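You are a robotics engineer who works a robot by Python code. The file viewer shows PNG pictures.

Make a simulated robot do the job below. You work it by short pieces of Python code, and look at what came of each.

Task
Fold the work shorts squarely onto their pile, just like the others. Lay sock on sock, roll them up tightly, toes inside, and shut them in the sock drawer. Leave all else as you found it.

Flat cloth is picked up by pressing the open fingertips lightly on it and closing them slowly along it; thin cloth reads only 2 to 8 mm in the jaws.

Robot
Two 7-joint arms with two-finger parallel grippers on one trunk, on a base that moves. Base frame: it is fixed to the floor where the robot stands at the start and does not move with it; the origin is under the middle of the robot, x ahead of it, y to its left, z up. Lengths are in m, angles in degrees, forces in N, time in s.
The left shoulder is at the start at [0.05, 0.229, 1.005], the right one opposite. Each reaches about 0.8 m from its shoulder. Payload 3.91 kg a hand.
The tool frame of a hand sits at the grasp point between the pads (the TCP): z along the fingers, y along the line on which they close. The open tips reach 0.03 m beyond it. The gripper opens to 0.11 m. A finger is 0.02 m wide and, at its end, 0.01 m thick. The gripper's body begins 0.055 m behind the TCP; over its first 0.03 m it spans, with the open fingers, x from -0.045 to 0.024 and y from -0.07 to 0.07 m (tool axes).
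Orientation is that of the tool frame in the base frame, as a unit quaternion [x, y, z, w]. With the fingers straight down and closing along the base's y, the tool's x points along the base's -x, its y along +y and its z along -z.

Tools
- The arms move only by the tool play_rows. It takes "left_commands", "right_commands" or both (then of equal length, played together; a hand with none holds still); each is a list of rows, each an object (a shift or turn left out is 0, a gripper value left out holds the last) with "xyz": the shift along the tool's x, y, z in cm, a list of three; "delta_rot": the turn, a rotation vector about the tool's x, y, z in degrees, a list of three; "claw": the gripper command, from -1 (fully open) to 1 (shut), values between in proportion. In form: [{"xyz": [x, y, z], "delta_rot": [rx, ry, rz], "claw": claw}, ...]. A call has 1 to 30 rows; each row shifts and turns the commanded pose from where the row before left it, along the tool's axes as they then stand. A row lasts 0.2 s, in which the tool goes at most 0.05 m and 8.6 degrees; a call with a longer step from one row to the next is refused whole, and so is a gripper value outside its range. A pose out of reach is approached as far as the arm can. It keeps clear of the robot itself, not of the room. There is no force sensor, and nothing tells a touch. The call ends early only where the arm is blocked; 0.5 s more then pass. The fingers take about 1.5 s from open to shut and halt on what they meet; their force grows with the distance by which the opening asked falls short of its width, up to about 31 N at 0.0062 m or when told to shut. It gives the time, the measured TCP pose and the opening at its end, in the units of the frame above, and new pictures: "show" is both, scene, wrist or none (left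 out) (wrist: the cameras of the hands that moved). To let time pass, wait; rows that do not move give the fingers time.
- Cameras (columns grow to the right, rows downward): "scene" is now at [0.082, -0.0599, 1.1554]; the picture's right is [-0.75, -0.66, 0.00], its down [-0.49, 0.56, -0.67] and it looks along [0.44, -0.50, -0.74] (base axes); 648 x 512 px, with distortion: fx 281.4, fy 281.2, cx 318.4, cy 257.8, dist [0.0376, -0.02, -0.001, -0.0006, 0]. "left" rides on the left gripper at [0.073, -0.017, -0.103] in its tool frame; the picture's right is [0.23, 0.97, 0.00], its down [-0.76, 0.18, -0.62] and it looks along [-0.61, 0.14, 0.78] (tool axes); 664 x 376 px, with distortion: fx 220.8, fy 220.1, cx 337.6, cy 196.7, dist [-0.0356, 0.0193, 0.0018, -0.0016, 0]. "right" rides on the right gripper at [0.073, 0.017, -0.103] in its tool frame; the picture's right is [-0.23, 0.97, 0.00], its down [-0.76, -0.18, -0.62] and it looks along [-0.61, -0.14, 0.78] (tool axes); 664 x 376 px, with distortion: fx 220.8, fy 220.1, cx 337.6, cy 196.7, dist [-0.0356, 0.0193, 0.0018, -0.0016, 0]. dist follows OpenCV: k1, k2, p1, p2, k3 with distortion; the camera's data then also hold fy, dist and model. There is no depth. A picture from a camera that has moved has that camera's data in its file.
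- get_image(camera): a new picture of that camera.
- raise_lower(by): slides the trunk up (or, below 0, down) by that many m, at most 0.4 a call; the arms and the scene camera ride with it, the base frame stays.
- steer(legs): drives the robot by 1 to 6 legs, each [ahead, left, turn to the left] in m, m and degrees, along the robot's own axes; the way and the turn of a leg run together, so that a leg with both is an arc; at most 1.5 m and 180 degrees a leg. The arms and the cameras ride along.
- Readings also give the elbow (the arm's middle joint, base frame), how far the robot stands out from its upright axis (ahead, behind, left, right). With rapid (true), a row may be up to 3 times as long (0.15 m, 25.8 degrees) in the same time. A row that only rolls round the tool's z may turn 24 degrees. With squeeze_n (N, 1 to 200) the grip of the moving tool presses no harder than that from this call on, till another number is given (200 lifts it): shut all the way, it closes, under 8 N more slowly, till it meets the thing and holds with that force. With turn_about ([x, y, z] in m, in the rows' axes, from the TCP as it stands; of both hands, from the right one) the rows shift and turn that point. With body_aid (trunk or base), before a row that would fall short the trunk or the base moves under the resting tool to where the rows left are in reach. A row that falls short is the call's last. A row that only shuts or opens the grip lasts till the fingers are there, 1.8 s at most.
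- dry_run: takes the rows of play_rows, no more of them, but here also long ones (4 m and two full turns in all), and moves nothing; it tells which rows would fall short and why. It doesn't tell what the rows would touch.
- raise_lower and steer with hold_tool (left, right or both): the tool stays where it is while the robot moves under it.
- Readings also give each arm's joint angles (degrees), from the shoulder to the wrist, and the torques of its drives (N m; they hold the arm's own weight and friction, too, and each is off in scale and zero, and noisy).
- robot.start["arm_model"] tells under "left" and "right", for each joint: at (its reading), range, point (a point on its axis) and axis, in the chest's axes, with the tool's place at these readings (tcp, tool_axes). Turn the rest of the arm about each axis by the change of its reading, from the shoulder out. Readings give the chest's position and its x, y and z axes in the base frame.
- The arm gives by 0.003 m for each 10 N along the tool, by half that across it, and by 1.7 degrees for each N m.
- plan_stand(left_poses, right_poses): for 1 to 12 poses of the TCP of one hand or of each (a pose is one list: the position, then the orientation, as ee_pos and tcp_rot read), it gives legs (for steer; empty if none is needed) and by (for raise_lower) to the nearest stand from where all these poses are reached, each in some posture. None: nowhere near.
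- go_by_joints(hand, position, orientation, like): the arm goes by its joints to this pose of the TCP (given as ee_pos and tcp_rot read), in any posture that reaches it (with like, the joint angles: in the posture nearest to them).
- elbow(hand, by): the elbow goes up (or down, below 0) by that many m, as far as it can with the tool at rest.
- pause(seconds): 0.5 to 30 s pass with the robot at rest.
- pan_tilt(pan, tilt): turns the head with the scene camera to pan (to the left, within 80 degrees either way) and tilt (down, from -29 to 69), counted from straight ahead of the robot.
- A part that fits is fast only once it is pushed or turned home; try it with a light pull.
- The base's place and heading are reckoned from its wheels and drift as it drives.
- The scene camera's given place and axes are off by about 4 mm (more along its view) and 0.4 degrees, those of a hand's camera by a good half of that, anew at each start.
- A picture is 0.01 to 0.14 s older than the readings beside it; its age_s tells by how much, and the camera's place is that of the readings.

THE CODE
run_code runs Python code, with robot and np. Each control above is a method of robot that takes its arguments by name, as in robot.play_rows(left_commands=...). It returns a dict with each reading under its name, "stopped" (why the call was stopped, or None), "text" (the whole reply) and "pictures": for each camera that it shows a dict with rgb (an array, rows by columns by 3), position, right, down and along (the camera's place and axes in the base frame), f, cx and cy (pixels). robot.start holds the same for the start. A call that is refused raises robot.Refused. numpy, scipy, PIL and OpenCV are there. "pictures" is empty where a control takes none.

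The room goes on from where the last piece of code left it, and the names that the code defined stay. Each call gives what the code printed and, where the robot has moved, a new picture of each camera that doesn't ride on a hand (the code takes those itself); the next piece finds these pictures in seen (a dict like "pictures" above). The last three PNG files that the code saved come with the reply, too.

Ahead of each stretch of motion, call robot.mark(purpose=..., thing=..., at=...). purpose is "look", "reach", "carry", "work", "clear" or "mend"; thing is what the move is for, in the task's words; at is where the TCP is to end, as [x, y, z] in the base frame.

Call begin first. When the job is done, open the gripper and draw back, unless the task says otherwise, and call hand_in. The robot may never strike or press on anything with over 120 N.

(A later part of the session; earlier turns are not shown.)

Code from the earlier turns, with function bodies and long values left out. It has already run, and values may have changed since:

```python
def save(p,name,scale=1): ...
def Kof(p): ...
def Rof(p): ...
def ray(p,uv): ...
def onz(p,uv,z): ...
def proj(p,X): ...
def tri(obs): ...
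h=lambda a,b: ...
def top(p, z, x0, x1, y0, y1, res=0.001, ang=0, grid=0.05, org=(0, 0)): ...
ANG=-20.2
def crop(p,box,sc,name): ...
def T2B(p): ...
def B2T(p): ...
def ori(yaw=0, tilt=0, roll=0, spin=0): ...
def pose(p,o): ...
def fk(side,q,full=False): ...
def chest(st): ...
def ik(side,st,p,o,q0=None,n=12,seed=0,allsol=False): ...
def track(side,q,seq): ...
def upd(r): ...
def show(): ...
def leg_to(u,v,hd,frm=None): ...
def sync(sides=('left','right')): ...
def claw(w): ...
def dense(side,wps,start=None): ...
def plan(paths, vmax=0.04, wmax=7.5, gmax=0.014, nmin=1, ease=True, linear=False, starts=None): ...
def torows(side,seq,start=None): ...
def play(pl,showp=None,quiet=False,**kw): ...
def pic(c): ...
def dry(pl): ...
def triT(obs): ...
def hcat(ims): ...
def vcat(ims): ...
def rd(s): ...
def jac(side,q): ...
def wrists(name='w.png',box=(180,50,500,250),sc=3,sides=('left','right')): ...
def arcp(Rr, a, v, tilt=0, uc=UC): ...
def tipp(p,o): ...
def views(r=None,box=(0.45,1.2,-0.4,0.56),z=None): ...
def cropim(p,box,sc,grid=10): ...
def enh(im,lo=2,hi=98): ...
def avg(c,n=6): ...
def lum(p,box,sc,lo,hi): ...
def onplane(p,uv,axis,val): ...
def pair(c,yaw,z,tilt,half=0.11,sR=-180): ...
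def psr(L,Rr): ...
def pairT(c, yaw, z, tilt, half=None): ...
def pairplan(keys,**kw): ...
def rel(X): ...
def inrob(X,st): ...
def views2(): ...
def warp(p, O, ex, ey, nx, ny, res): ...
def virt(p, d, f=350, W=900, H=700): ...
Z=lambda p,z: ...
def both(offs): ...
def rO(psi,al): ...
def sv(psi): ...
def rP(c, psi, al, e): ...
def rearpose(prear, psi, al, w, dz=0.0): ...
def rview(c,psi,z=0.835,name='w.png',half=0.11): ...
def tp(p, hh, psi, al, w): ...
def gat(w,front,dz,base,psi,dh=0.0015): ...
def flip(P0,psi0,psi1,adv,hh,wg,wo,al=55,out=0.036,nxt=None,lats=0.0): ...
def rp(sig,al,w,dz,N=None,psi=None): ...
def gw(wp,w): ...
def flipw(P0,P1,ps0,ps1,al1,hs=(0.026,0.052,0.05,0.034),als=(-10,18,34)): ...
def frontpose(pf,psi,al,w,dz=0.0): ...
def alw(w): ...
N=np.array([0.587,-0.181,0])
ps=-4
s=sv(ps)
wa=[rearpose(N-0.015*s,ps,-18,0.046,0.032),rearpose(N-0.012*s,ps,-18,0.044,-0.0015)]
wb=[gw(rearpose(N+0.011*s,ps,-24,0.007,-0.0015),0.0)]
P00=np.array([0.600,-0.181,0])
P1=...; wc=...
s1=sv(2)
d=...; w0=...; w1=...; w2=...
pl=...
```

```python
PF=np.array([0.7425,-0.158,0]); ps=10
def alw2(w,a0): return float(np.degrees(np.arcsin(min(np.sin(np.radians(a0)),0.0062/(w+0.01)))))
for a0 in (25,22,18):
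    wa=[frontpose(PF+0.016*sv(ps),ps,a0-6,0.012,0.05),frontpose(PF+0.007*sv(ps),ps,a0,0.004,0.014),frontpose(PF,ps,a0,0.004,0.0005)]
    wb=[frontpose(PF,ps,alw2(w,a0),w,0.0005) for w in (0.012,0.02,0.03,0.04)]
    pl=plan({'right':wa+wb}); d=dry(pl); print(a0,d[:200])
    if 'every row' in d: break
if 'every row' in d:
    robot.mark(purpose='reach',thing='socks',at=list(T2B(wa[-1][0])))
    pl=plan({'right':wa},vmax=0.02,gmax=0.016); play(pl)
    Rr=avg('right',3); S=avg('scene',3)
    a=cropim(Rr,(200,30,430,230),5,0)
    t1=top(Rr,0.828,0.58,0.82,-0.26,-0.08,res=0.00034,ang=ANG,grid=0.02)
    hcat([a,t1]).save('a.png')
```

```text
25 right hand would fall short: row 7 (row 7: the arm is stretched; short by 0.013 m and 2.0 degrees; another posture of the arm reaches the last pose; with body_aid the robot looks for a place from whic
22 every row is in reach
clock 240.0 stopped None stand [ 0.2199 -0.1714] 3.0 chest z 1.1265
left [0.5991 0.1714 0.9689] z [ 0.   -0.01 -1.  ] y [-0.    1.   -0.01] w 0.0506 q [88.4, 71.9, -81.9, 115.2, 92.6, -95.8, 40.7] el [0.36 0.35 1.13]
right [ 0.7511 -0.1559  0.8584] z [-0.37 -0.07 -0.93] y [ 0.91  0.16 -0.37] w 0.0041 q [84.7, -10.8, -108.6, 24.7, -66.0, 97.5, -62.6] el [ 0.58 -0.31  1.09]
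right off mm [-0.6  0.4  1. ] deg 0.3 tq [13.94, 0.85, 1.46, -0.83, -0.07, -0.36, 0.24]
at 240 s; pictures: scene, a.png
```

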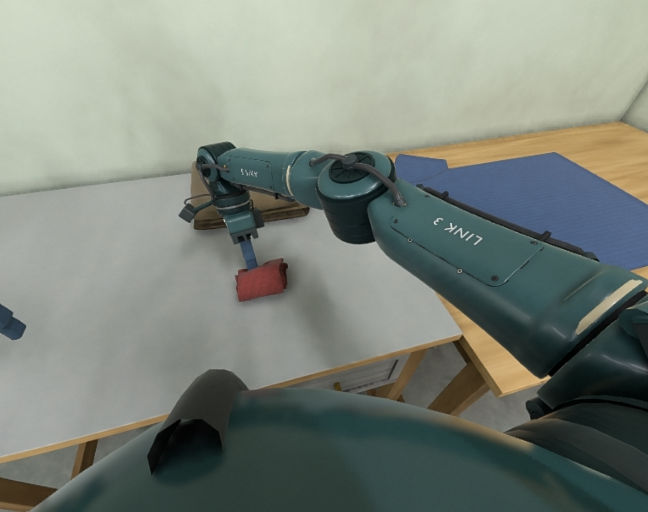

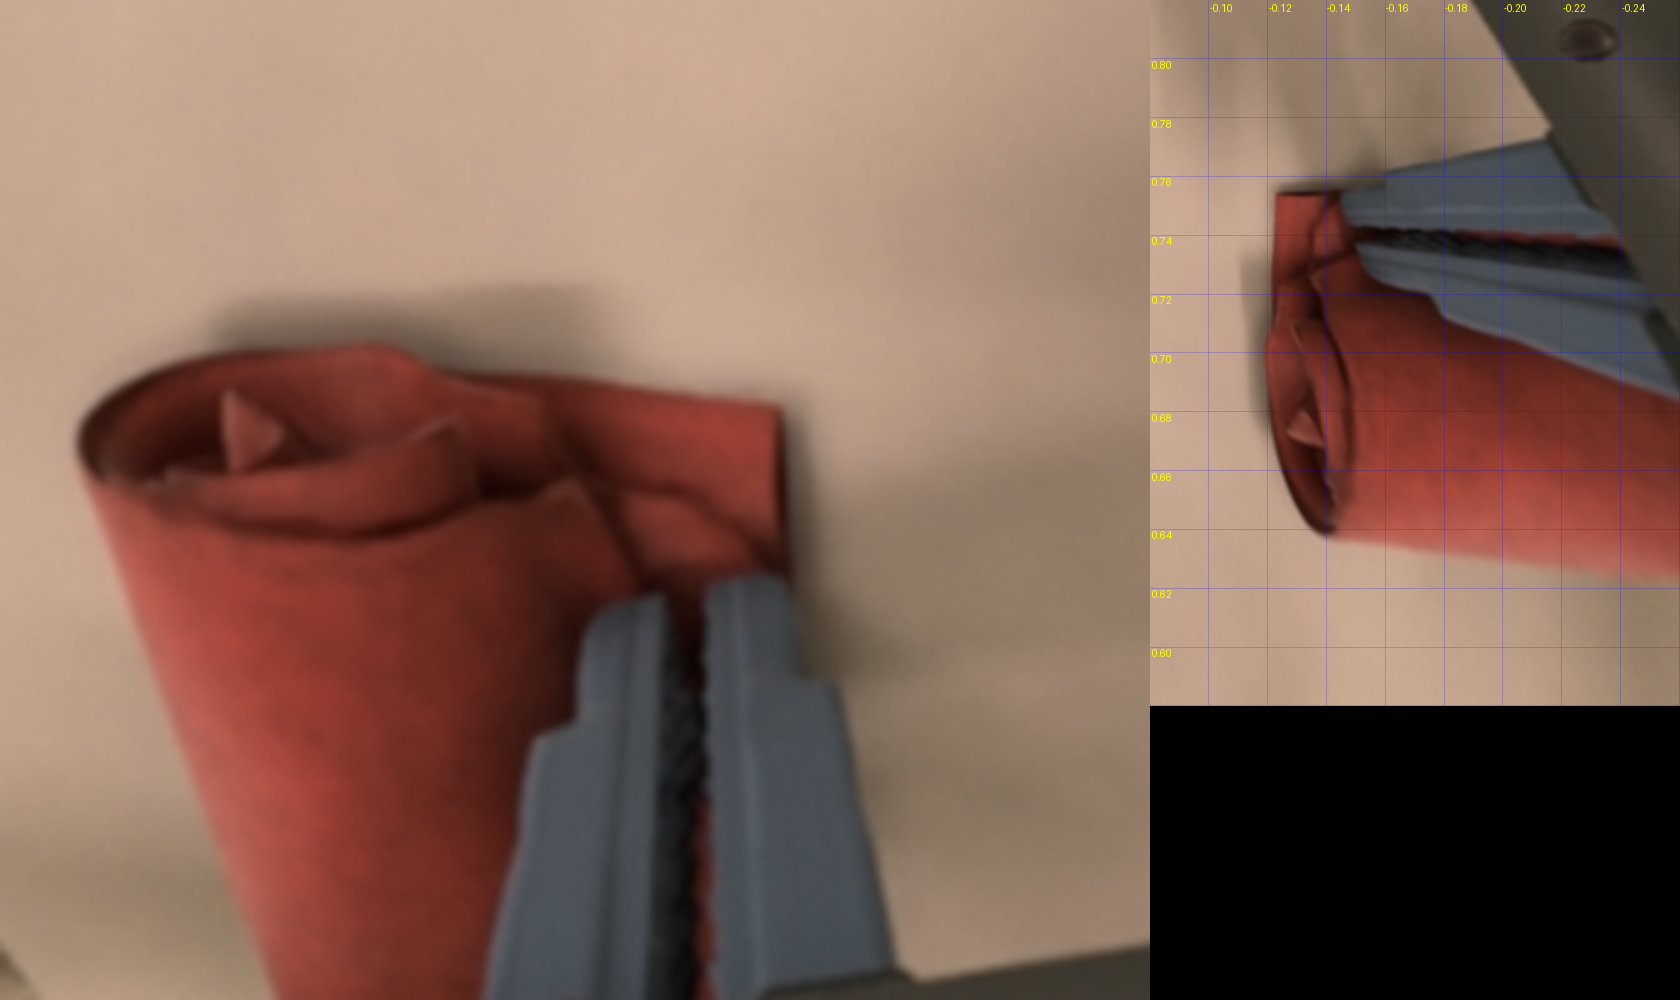

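```python
robot.mark(purpose='work',thing='socks',at=list(T2B(wb[-1][0])))
play(plan({'right':wb},gmax=0.006,ease=False))
Rr=avg('right',3); S=avg('scene',3)
a=cropim(Rr,(180,30,410,230),5,0)
t1=top(S,0.845,0.58,0.82,-0.26,-0.08,res=0.00034,ang=ANG,grid=0.02)
hcat([a,t1]).save('a.png')
top(Rr,0.828,0.58,0.82,-0.28,-0.08,res=0.00034,ang=ANG,grid=0.02).save('t.png')
```

```text
clock 241.9 stopped None stand [ 0.22   -0.1714] 3.0 chest z 1.1268
left [0.5994 0.1717 0.969 ] z [ 0.   -0.01 -1.  ] y [-0.    1.   -0.01] w 0.0506 q [88.4, 71.9, -81.9, 115.2, 92.6, -95.8, 40.7] el [0.36 0.35 1.13]
right [ 0.7276 -0.1596  0.8601] z [-0.12 -0.03 -0.99] y [ 0.98  0.18 -0.12] w 0.04 q [93.5, 5.4, -112.1, 65.9, -72.2, 76.3, -40.9] el [ 0.59 -0.4   1.14]
right off mm [0.9 1.2 1.1] deg 0.5 tq [12.32, 1.0, 3.76, -0.1, 0.38, 0.18, 0.11]
at 242 s; pictures: scene, a.png, t.png
```

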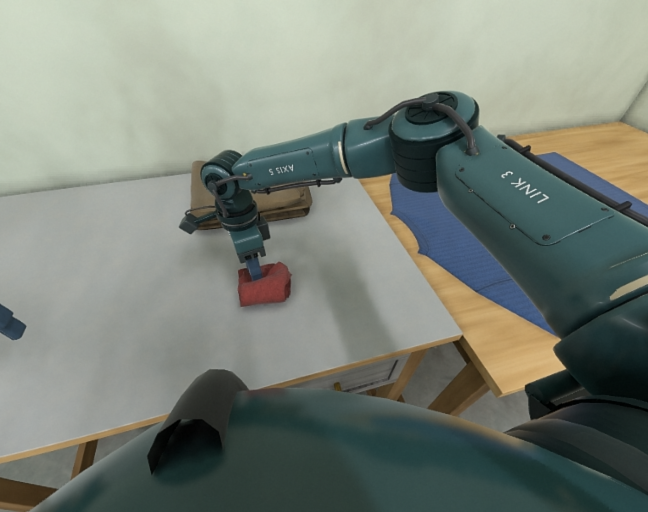

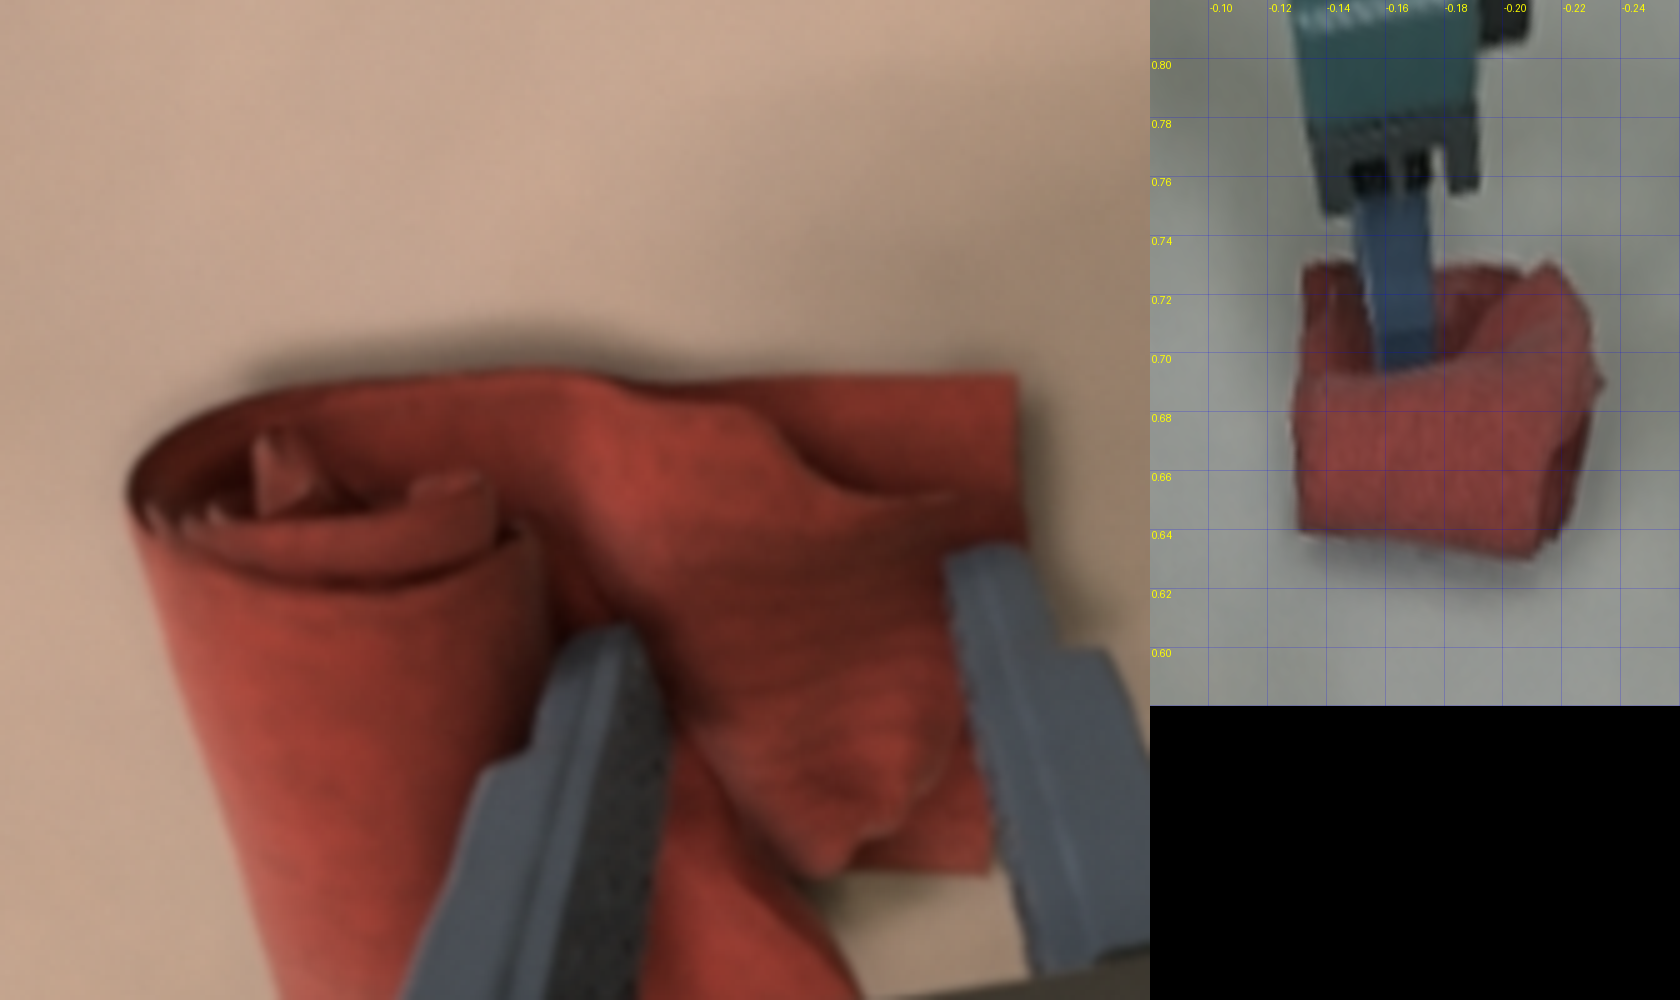

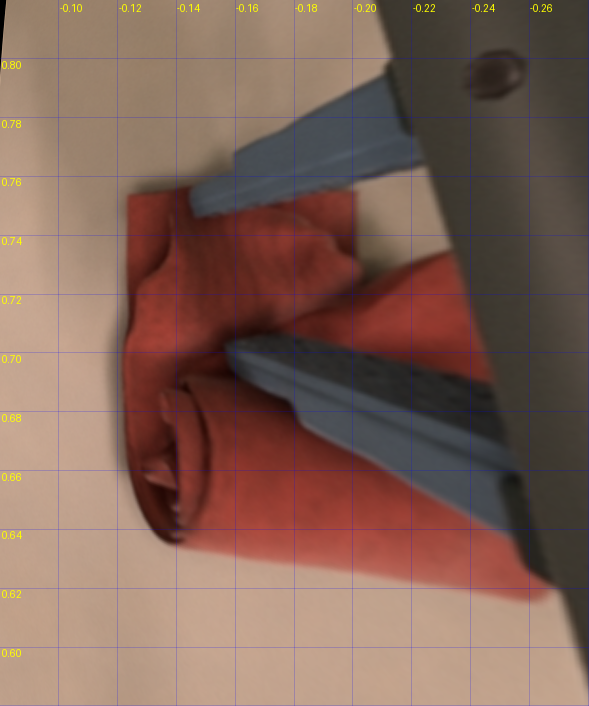

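```python
PF0=PF.copy(); PF=np.array([0.741,-0.186,0]); ps=17; a0=20
wa=[frontpose(PF0,11,8,0.034,0.014),frontpose(0.5*(PF0+PF)+0.004*sv(ps),14,15,0.014,0.022),frontpose(PF+0.002*sv(ps),ps,a0,0.005,0.014),frontpose(PF,ps,a0,0.005,0.0005)]
wb=[frontpose(PF,ps,alw2(w,a0),w,0.0005) for w in (0.012,0.02,0.03,0.04,0.048)]
pl=plan({'right':wa+wb}); d=dry(pl); print(a0,d[:200])
if 'every row' in d:
    robot.mark(purpose='reach',thing='socks',at=list(T2B(wa[-1][0])))
    play(plan({'right':wa},vmax=0.015,gmax=0.009))
    Sa=avg('scene',2)
    robot.mark(purpose='work',thing='socks',at=list(T2B(wb[-1][0])))
    play(plan({'right':wb},gmax=0.006,ease=False))
    Rr=avg('right',3); S=avg('scene',3)
    a=cropim(Rr,(180,30,410,230),5,0)
    a.save('a.png')
    hcat([top(p,0.845,0.58,0.82,-0.26,-0.08,res=0.00034,ang=ANG,grid=0.02) for p in (Sa,S)]+[top(Rr,0.828,0.58,0.82,-0.28,-0.08,res=0.00034,ang=ANG,grid=0.02)]).save('t.png')
```

```text
20 every row is in reach
clock 243.6 stopped None stand [ 0.22   -0.1714] 3.0 chest z 1.127
left [0.5993 0.1716 0.9691] z [ 0.   -0.01 -1.  ] y [-0.    1.   -0.01] w 0.0506 q [88.3, 71.9, -81.9, 115.2, 92.5, -95.8, 40.7] el [0.36 0.35 1.13]
right [ 0.7482 -0.1826  0.8585] z [-0.32 -0.1  -0.94] y [ 0.9   0.28 -0.34] w 0.0047 q [88.0, -2.1, -110.7, 41.1, -66.6, 92.8, -63.5] el [ 0.59 -0.35  1.11]
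right off mm [-0.4  1.1  0.9] deg 0.3 tq [14.2, 1.19, 2.32, -0.41, 0.02, 0.23, 0.23]
clock 245.6 stopped None stand [ 0.22   -0.1714] 3.0 chest z 1.1268
left [0.5994 0.1715 0.9689] z [ 0.   -0.01 -1.  ] y [-0.    1.   -0.01] w 0.0506 q [88.4, 71.9, -81.9, 115.2, 92.6, -95.8, 40.7] el [0.36 0.35 1.13]
right [ 0.7218 -0.1908  0.8597] z [-0.1  -0.03 -0.99] y [ 0.95  0.3  -0.1 ] w 0.0479 q [94.5, 11.4, -112.3, 73.7, -75.2, 75.3, -46.0] el [ 0.59 -0.43  1.14]
right off mm [0.5 1.2 0.7] deg 0.4 tq [13.4, 0.76, 3.78, -0.63, 0.18, 0.36, 0.18]
at 246 s; pictures: scene, a.png, t.png
```

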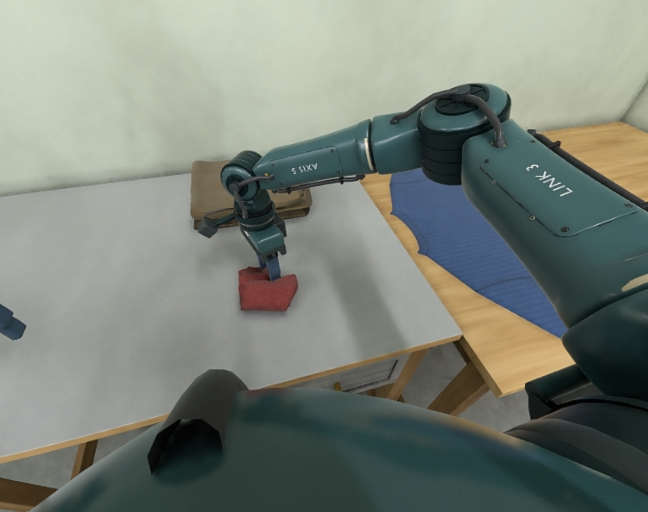

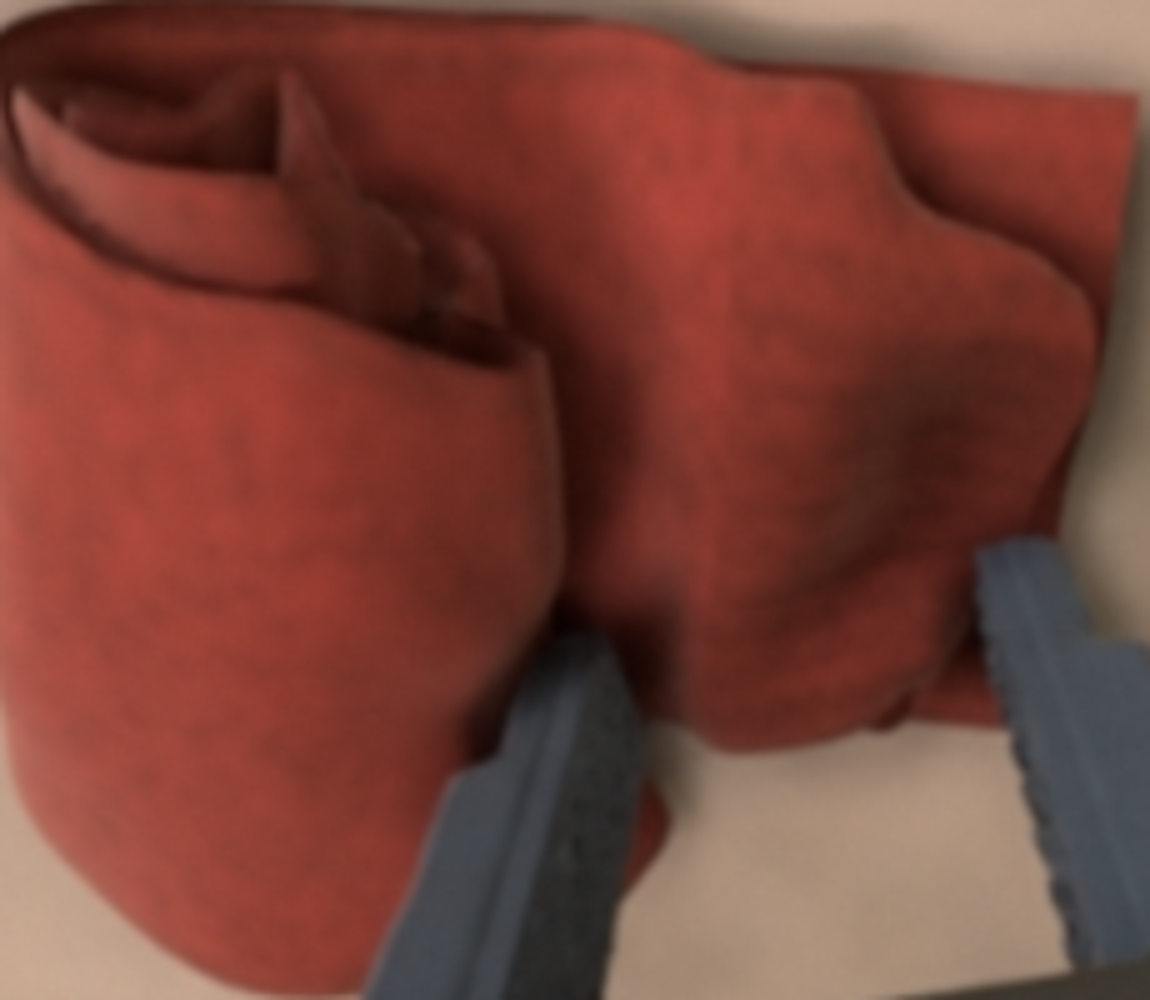

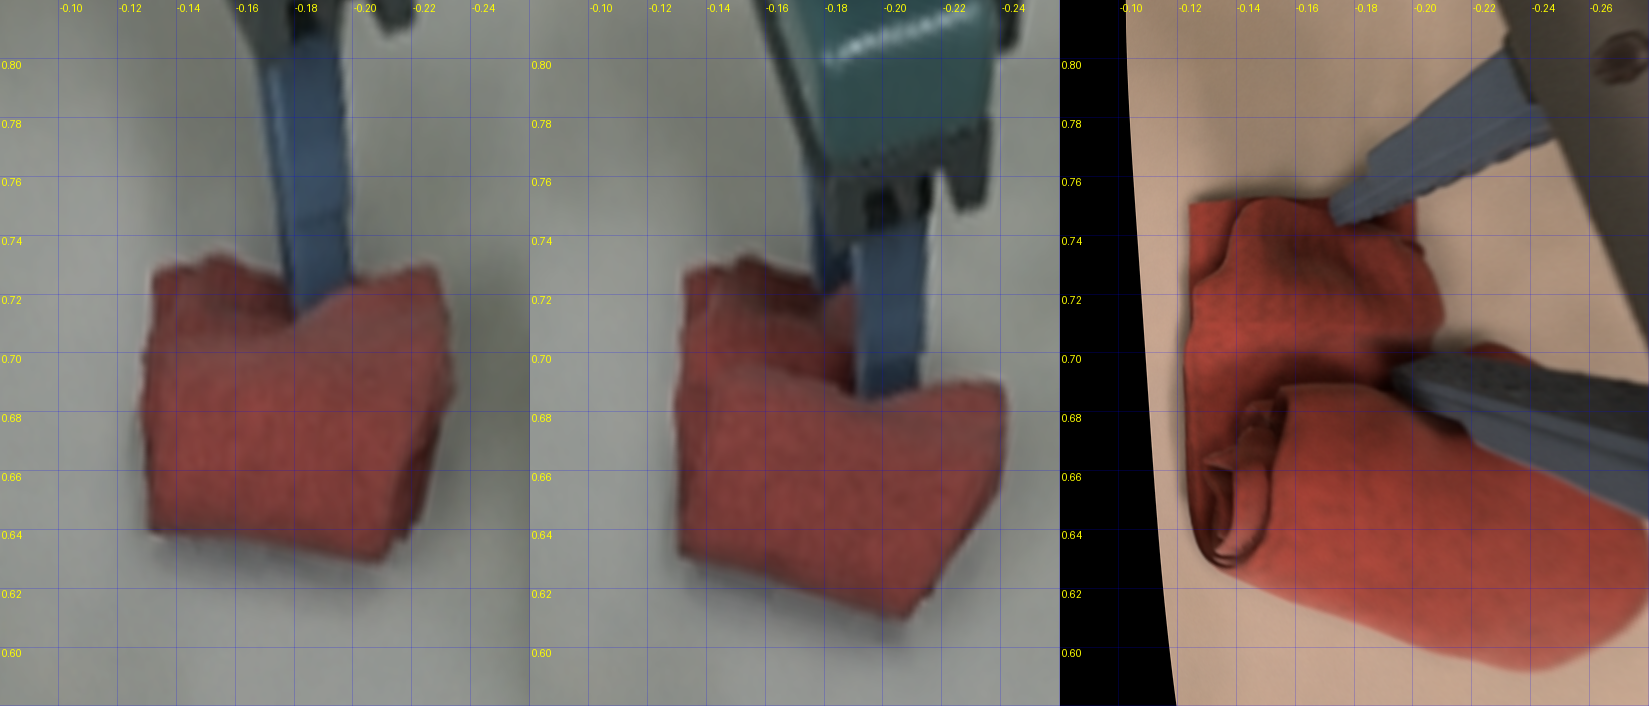

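```python
N6=np.array([0.620,-0.180,0]); s=sv(-10)
for al in (-42,-38,-34):
    wa=[frontpose(PF+0.002*sv(17),17,5,0.042,0.018),tp([0.715,-0.19,0],0.062,12,0,0.046),tp([0.665,-0.185,0],0.08,0,-18,0.052),tp(N6+0.004*s,0.068,-10,al+6,0.056)]
    wg=[rearpose(N6-0.012*s,-10,al,0.056,-0.001),rearpose(N6+0.022*s,-10,al-4,0.012,-0.001)]
    d=dry(plan({'right':wa+wg})); print(al,d[:300])
    if 'every row' in d: break
if 'every row' in d:
    robot.mark(purpose='reach',thing='socks',at=list(T2B(wa[-1][0])))
    play(plan({'right':wa},vmax=0.03))
    Rr=avg('right',4); S=avg('scene',4)
    a=cropim(Rr,(290,10,490,210),5,0)
    t1=top(Rr,0.845,0.56,0.82,-0.28,-0.08,res=0.00034,ang=ANG,grid=0.02)
    hcat([a,t1]).save('a.png')
    print(B2T(Rr['position']))
```

```text
-42 every row is in reach
clock 248.5 stopped None stand [ 0.22   -0.1714] 3.0 chest z 1.126
left [0.5996 0.1712 0.9689] z [ 0.   -0.01 -1.  ] y [-0.    1.   -0.01] w 0.0506 q [88.4, 71.9, -81.9, 115.2, 92.6, -95.9, 40.7] el [0.36 0.35 1.13]
right [ 0.6068 -0.1763  0.9161] z [ 0.58 -0.1  -0.81] y [ 0.79 -0.14  0.59] w 0.0553 q [114.5, 3.9, -120.7, 122.5, -112.8, 76.8, 45.4] el [ 0.57 -0.39  1.25]
right off mm [ 0.2  1.3 -1.5] deg 0.2 tq [11.79, 2.08, 4.51, -0.85, -0.32, 0.53, 0.15]
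[ 0.5749 -0.0959  1.0098]
at 248 s; pictures: scene, a.png
```

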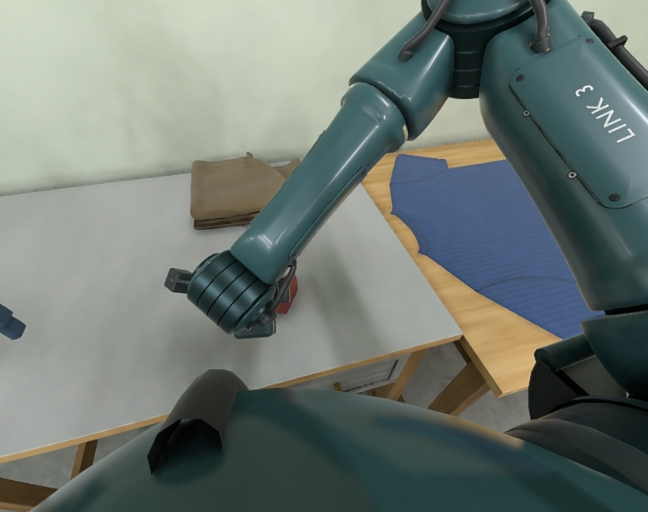

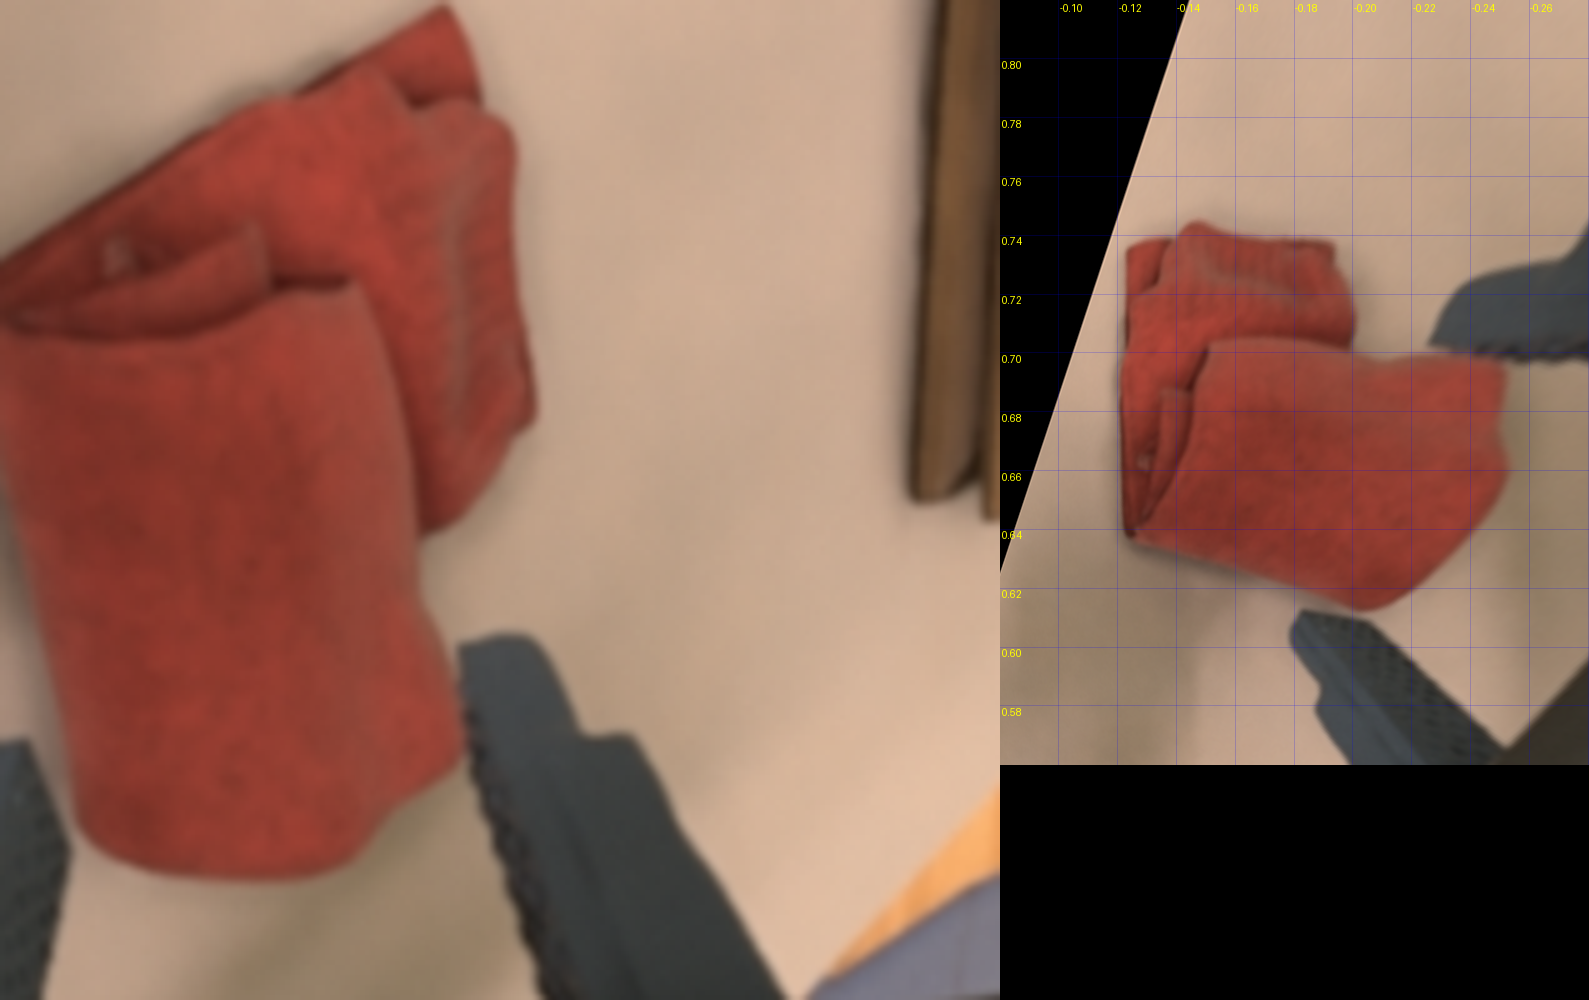

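```python
N6=np.array([0.618,-0.175,0]); ps=-10; s=sv(ps)
wa=[rearpose(N6-0.014*s,ps,-40,0.064,0.025),rearpose(N6-0.008*s,ps,-40,0.066,-0.0005)]
wb=[rearpose(N6+0.004*s,ps,-40,0.048,-0.0005),rearpose(N6+0.014*s,ps,-41,0.03,-0.0005),gw(rearpose(N6+0.023*s,ps,-42,0.012,-0.0005),0.0)]
pl=plan({'right':wa+wb}); d=dry(pl); print(d[:300])
if 'every row' in d:
    robot.mark(purpose='reach',thing='socks',at=list(T2B(wa[-1][0])))
    play(plan({'right':wa},vmax=0.03))
    robot.mark(purpose='work',thing='socks',at=list(T2B(wb[-1][0])))
    pl=plan({'right':wb},gmax=0.007,ease=False); pl['right']+= [pl['right'][-1]]*2
    play(pl)
    Rr=avg('right',4); S=avg('scene',4)
    a=cropim(Rr,(230,40,450,240),5,0)
    t1=top(Rr,0.84,0.56,0.82,-0.28,-0.08,res=0.00034,ang=ANG,grid=0.02)
    hcat([a,t1]).save('a.png')
```

```text
every row is in reach
clock 249.2 stopped None stand [ 0.22   -0.1714] 3.0 chest z 1.1261
left [0.5993 0.1711 0.9693] z [ 0.   -0.01 -1.  ] y [-0.    1.   -0.01] w 0.0506 q [88.4, 71.9, -81.9, 115.2, 92.6, -95.9, 40.7] el [0.36 0.35 1.13]
right [ 0.6154 -0.1734  0.8739] z [ 0.64 -0.12 -0.76] y [ 0.75 -0.13  0.65] w 0.0659 q [108.8, -1.1, -126.6, 118.9, -121.3, 78.2, 51.2] el [ 0.58 -0.36  1.22]
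right off mm [-0.6  1.3 -0.2] deg 0.6 tq [10.31, 2.51, 3.33, -0.58, -0.4, 0.1, 0.22]
clock 251.7 stopped None stand [ 0.22   -0.1714] 3.0 chest z 1.1259
left [0.599  0.1712 0.969 ] z [ 0.   -0.01 -1.  ] y [-0.    1.   -0.01] w 0.0506 q [88.4, 71.9, -81.9, 115.2, 92.6, -95.9, 40.7] el [0.36 0.35 1.13]
right [ 0.6244 -0.175   0.8589] z [ 0.67 -0.12 -0.73] y [ 0.72 -0.13  0.68] w 0.0117 q [106.5, -2.1, -129.2, 117.2, -125.6, 78.7, 53.2] el [ 0.58 -0.36  1.2 ]
right off mm [-0.9  1.3  2.4] deg 0.7 tq [8.71, 1.57, 2.27, -0.19, 0.14, -0.46, 0.22]
at 252 s; pictures: scene, a.png
```

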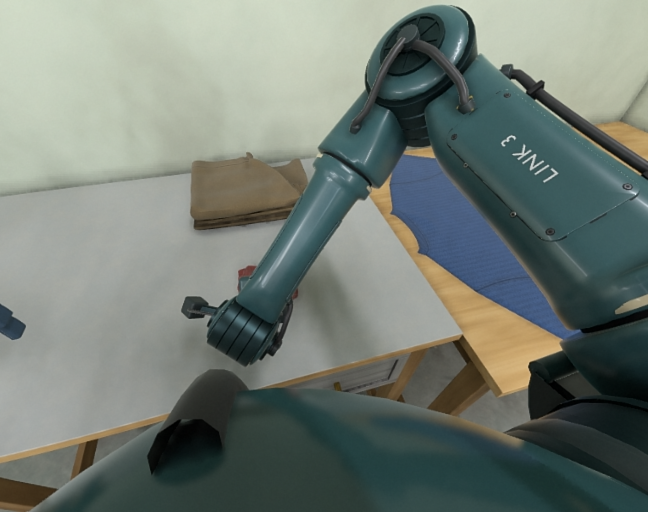

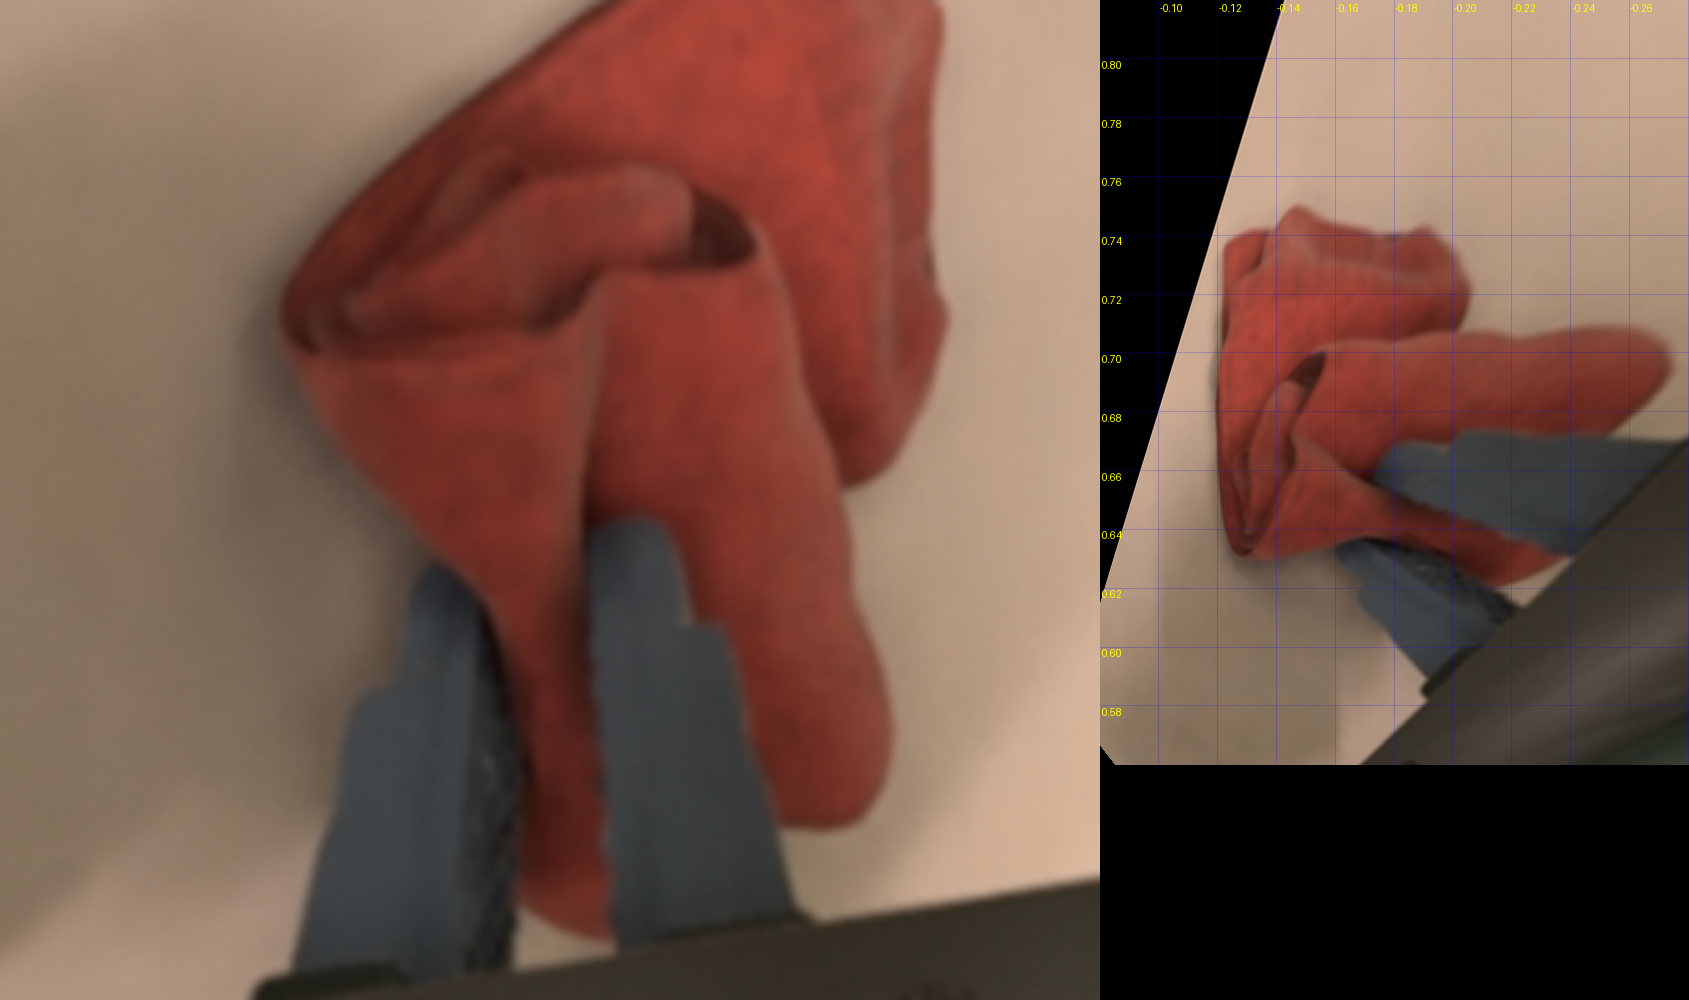

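```python
P00=np.array([0.645,-0.179,0])
for back,ale in ((0.045,46),(0.055,46),(0.06,44)):
    b=np.array([-back,0,0]); P0=P00+b; P1=P0+0.078*sv(2)
    wc=[tp(P0,0.017,ps,-32,0)]+flipw(P0,P1,ps,0,ale,hs=(0.031,0.042,0.037,0.024),als=(-12,14,33))
    pl=plan({'right':wc+[tp(P1+0.026*sv(0),0.05,0,ale-3,0.035)]}); d=dry(pl); print(back,ale,d[:200])
    if 'every row' in d: break
if 'every row' in d:
    robot.mark(purpose='work',thing='socks',at=list(T2B(wc[-1][0])))
    play(plan({'right':wc},vmax=0.025,wmax=7))
    Rr=avg('right',4); S=avg('scene',4)
    a=cropim(Rr,(220,10,460,240),4.3,0)
    t1=top(S,0.845,0.54,0.80,-0.28,-0.08,res=0.00034,ang=ANG,grid=0.02)
    hcat([a,t1]).save('a.png')
    top(Rr,0.826,0.54,0.80,-0.28,-0.08,res=0.00034,ang=ANG,grid=0.02).save('t.png')
```

```text
0.045 46 right hand would fall short: row 13, 14 (row 13: joint 6 at its end (1 is at the shoulder); short by 0.012 m and 1.0 degrees; no clear posture reaches the last pose from here; it does with the base 0.
0.055 46 every row is in reach
clock 255.6 stopped None stand [ 0.22   -0.1714] 3.0 chest z 1.1268
left [0.5994 0.1712 0.9691] z [ 0.   -0.01 -1.  ] y [-0.    1.   -0.01] w 0.0506 q [88.4, 71.9, -81.9, 115.2, 92.5, -95.8, 40.7] el [0.36 0.35 1.13]
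right [ 0.6885 -0.1748  0.8697] z [-0.72 -0.01 -0.7 ] y [ 0.7   0.   -0.72] w 0.011 q [81.5, -5.8, -106.8, 28.6, -52.2, 112.0, -51.2] el [ 0.58 -0.33  1.08]
right off mm [-1.   1.5 -0.4] deg 0.4 tq [16.1, 0.72, 1.91, -0.73, 0.1, 0.14, 0.17]
at 256 s; pictures: scene, a.png, t.png
```

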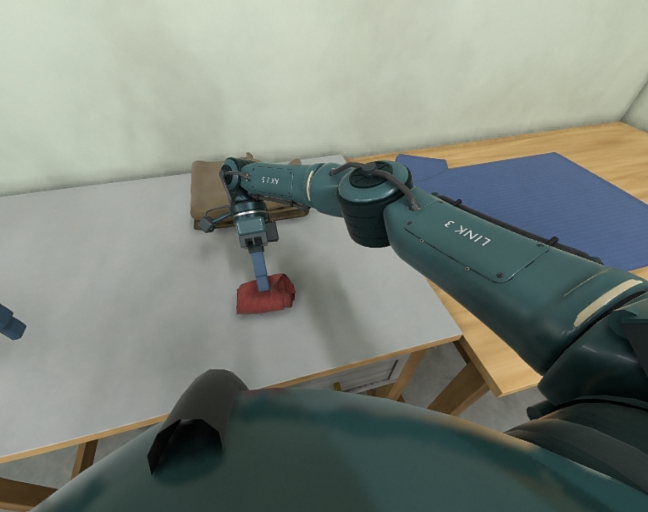

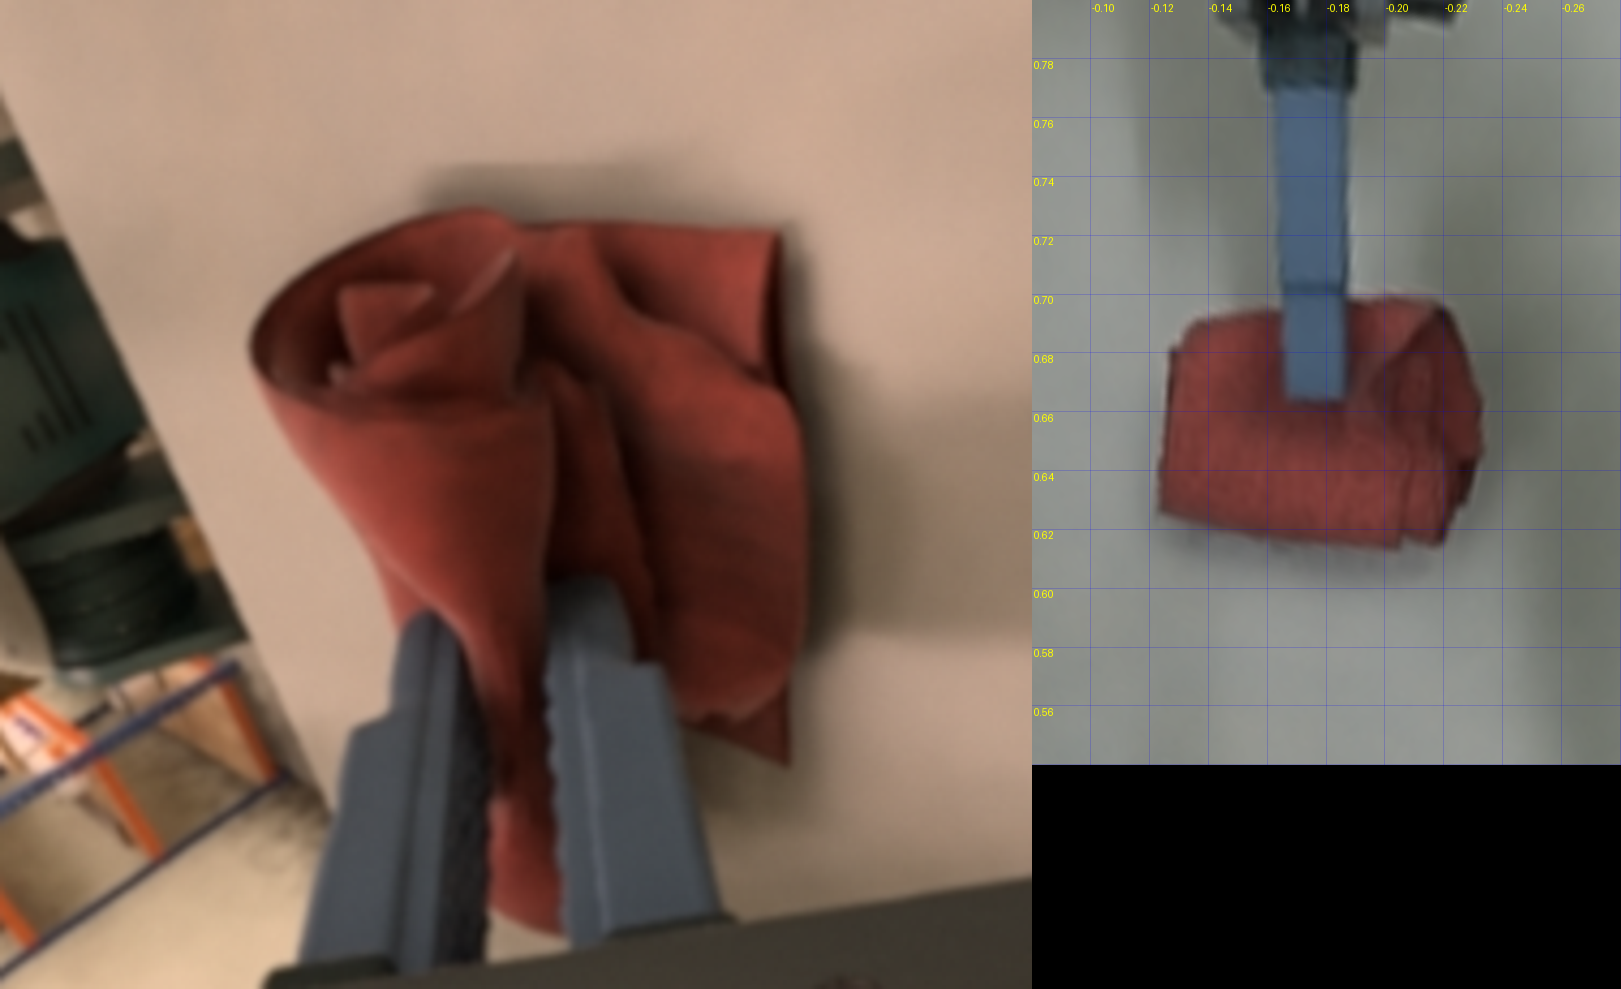

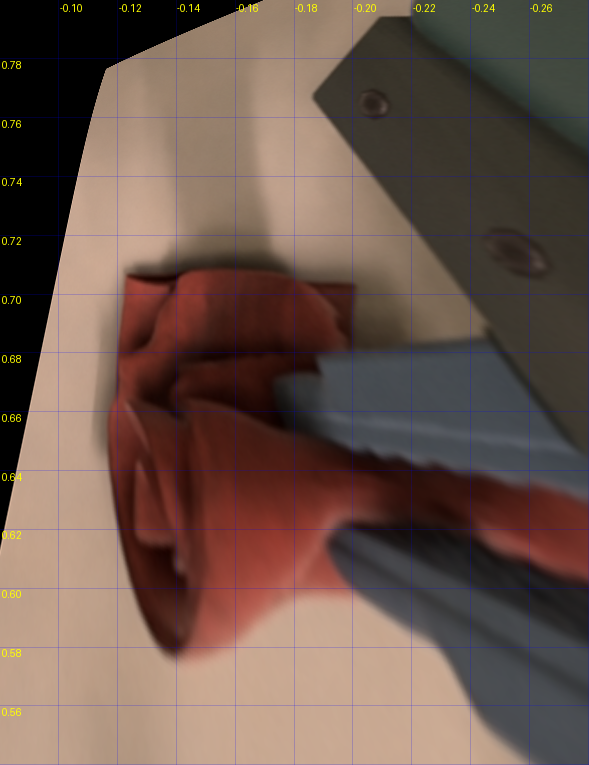

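```python
s1=sv(0)
F0=P1+0.004*s1
for ale in (34,30,26):
    w1=[frontpose(F0,0,46,0.032,0.011)]
    w2=[frontpose(F0+0.02*s1,0,(46+ale)/2,0.036,0.015),frontpose(F0+0.042*s1,0,ale,0.042,0.025),frontpose(F0+0.056*s1,0,ale-10,0.05,0.055),tp([0.675,-0.177,0],0.085,-2,0,0.075),tp([0.648,-0.177,0],0.082,-4,-16,0.09)]
    pl=plan({'right':w1+w2}); d=dry(pl); print(ale,d[:300])
    if 'every row' in d: break
if 'every row' in d:
    robot.mark(purpose='clear',thing='socks',at=list(T2B(w2[2][0])))
    pl=plan({'right':w1},gmax=0.007,ease=False); pl['right']+=[pl['right'][-1]]; play(pl,quiet=True)
    Sa=avg('scene',3)
    robot.mark(purpose='reach',thing='socks',at=list(T2B(w2[-1][0])))
    play(plan({'right':w2},vmax=0.022))
    Rr=avg('right',4); S=avg('scene',4)
    a=cropim(Rr,(250,30,450,230),5,0)
    t1=top(Rr,0.845,0.56,0.82,-0.28,-0.08,res=0.00034,ang=ANG,grid=0.02)
    hcat([a,t1]).save('a.png')
    hcat([top(p,0.845,0.56,0.82,-0.26,-0.08,res=0.00034,ang=ANG,grid=0.02) for p in (Sa,S)]).save('t.png')
    print(B2T(Rr['position']))
```

```text
34 every row is in reach
clock 259.2 stopped None stand [ 0.22   -0.1714] 3.0 chest z 1.1258
left [0.5996 0.1712 0.9689] z [ 0.   -0.01 -1.  ] y [-0.    1.   -0.01] w 0.0506 q [88.5, 71.9, -81.9, 115.2, 92.7, -95.9, 40.7] el [0.36 0.35 1.13]
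right [ 0.6394 -0.1757  0.9341] z [ 0.27 -0.02 -0.96] y [ 0.96 -0.06  0.28] w 0.0898 q [114.7, 13.9, -117.0, 110.4, -90.2, 65.9, 11.0] el [ 0.57 -0.44  1.24]
right off mm [-0.3  0.7 -2. ] deg 0.3 tq [12.99, 1.72, 5.03, -1.72, -0.32, 0.14, 0.22]
[ 0.6342 -0.1013  1.0382]
at 259 s; pictures: scene, a.png, t.png
```

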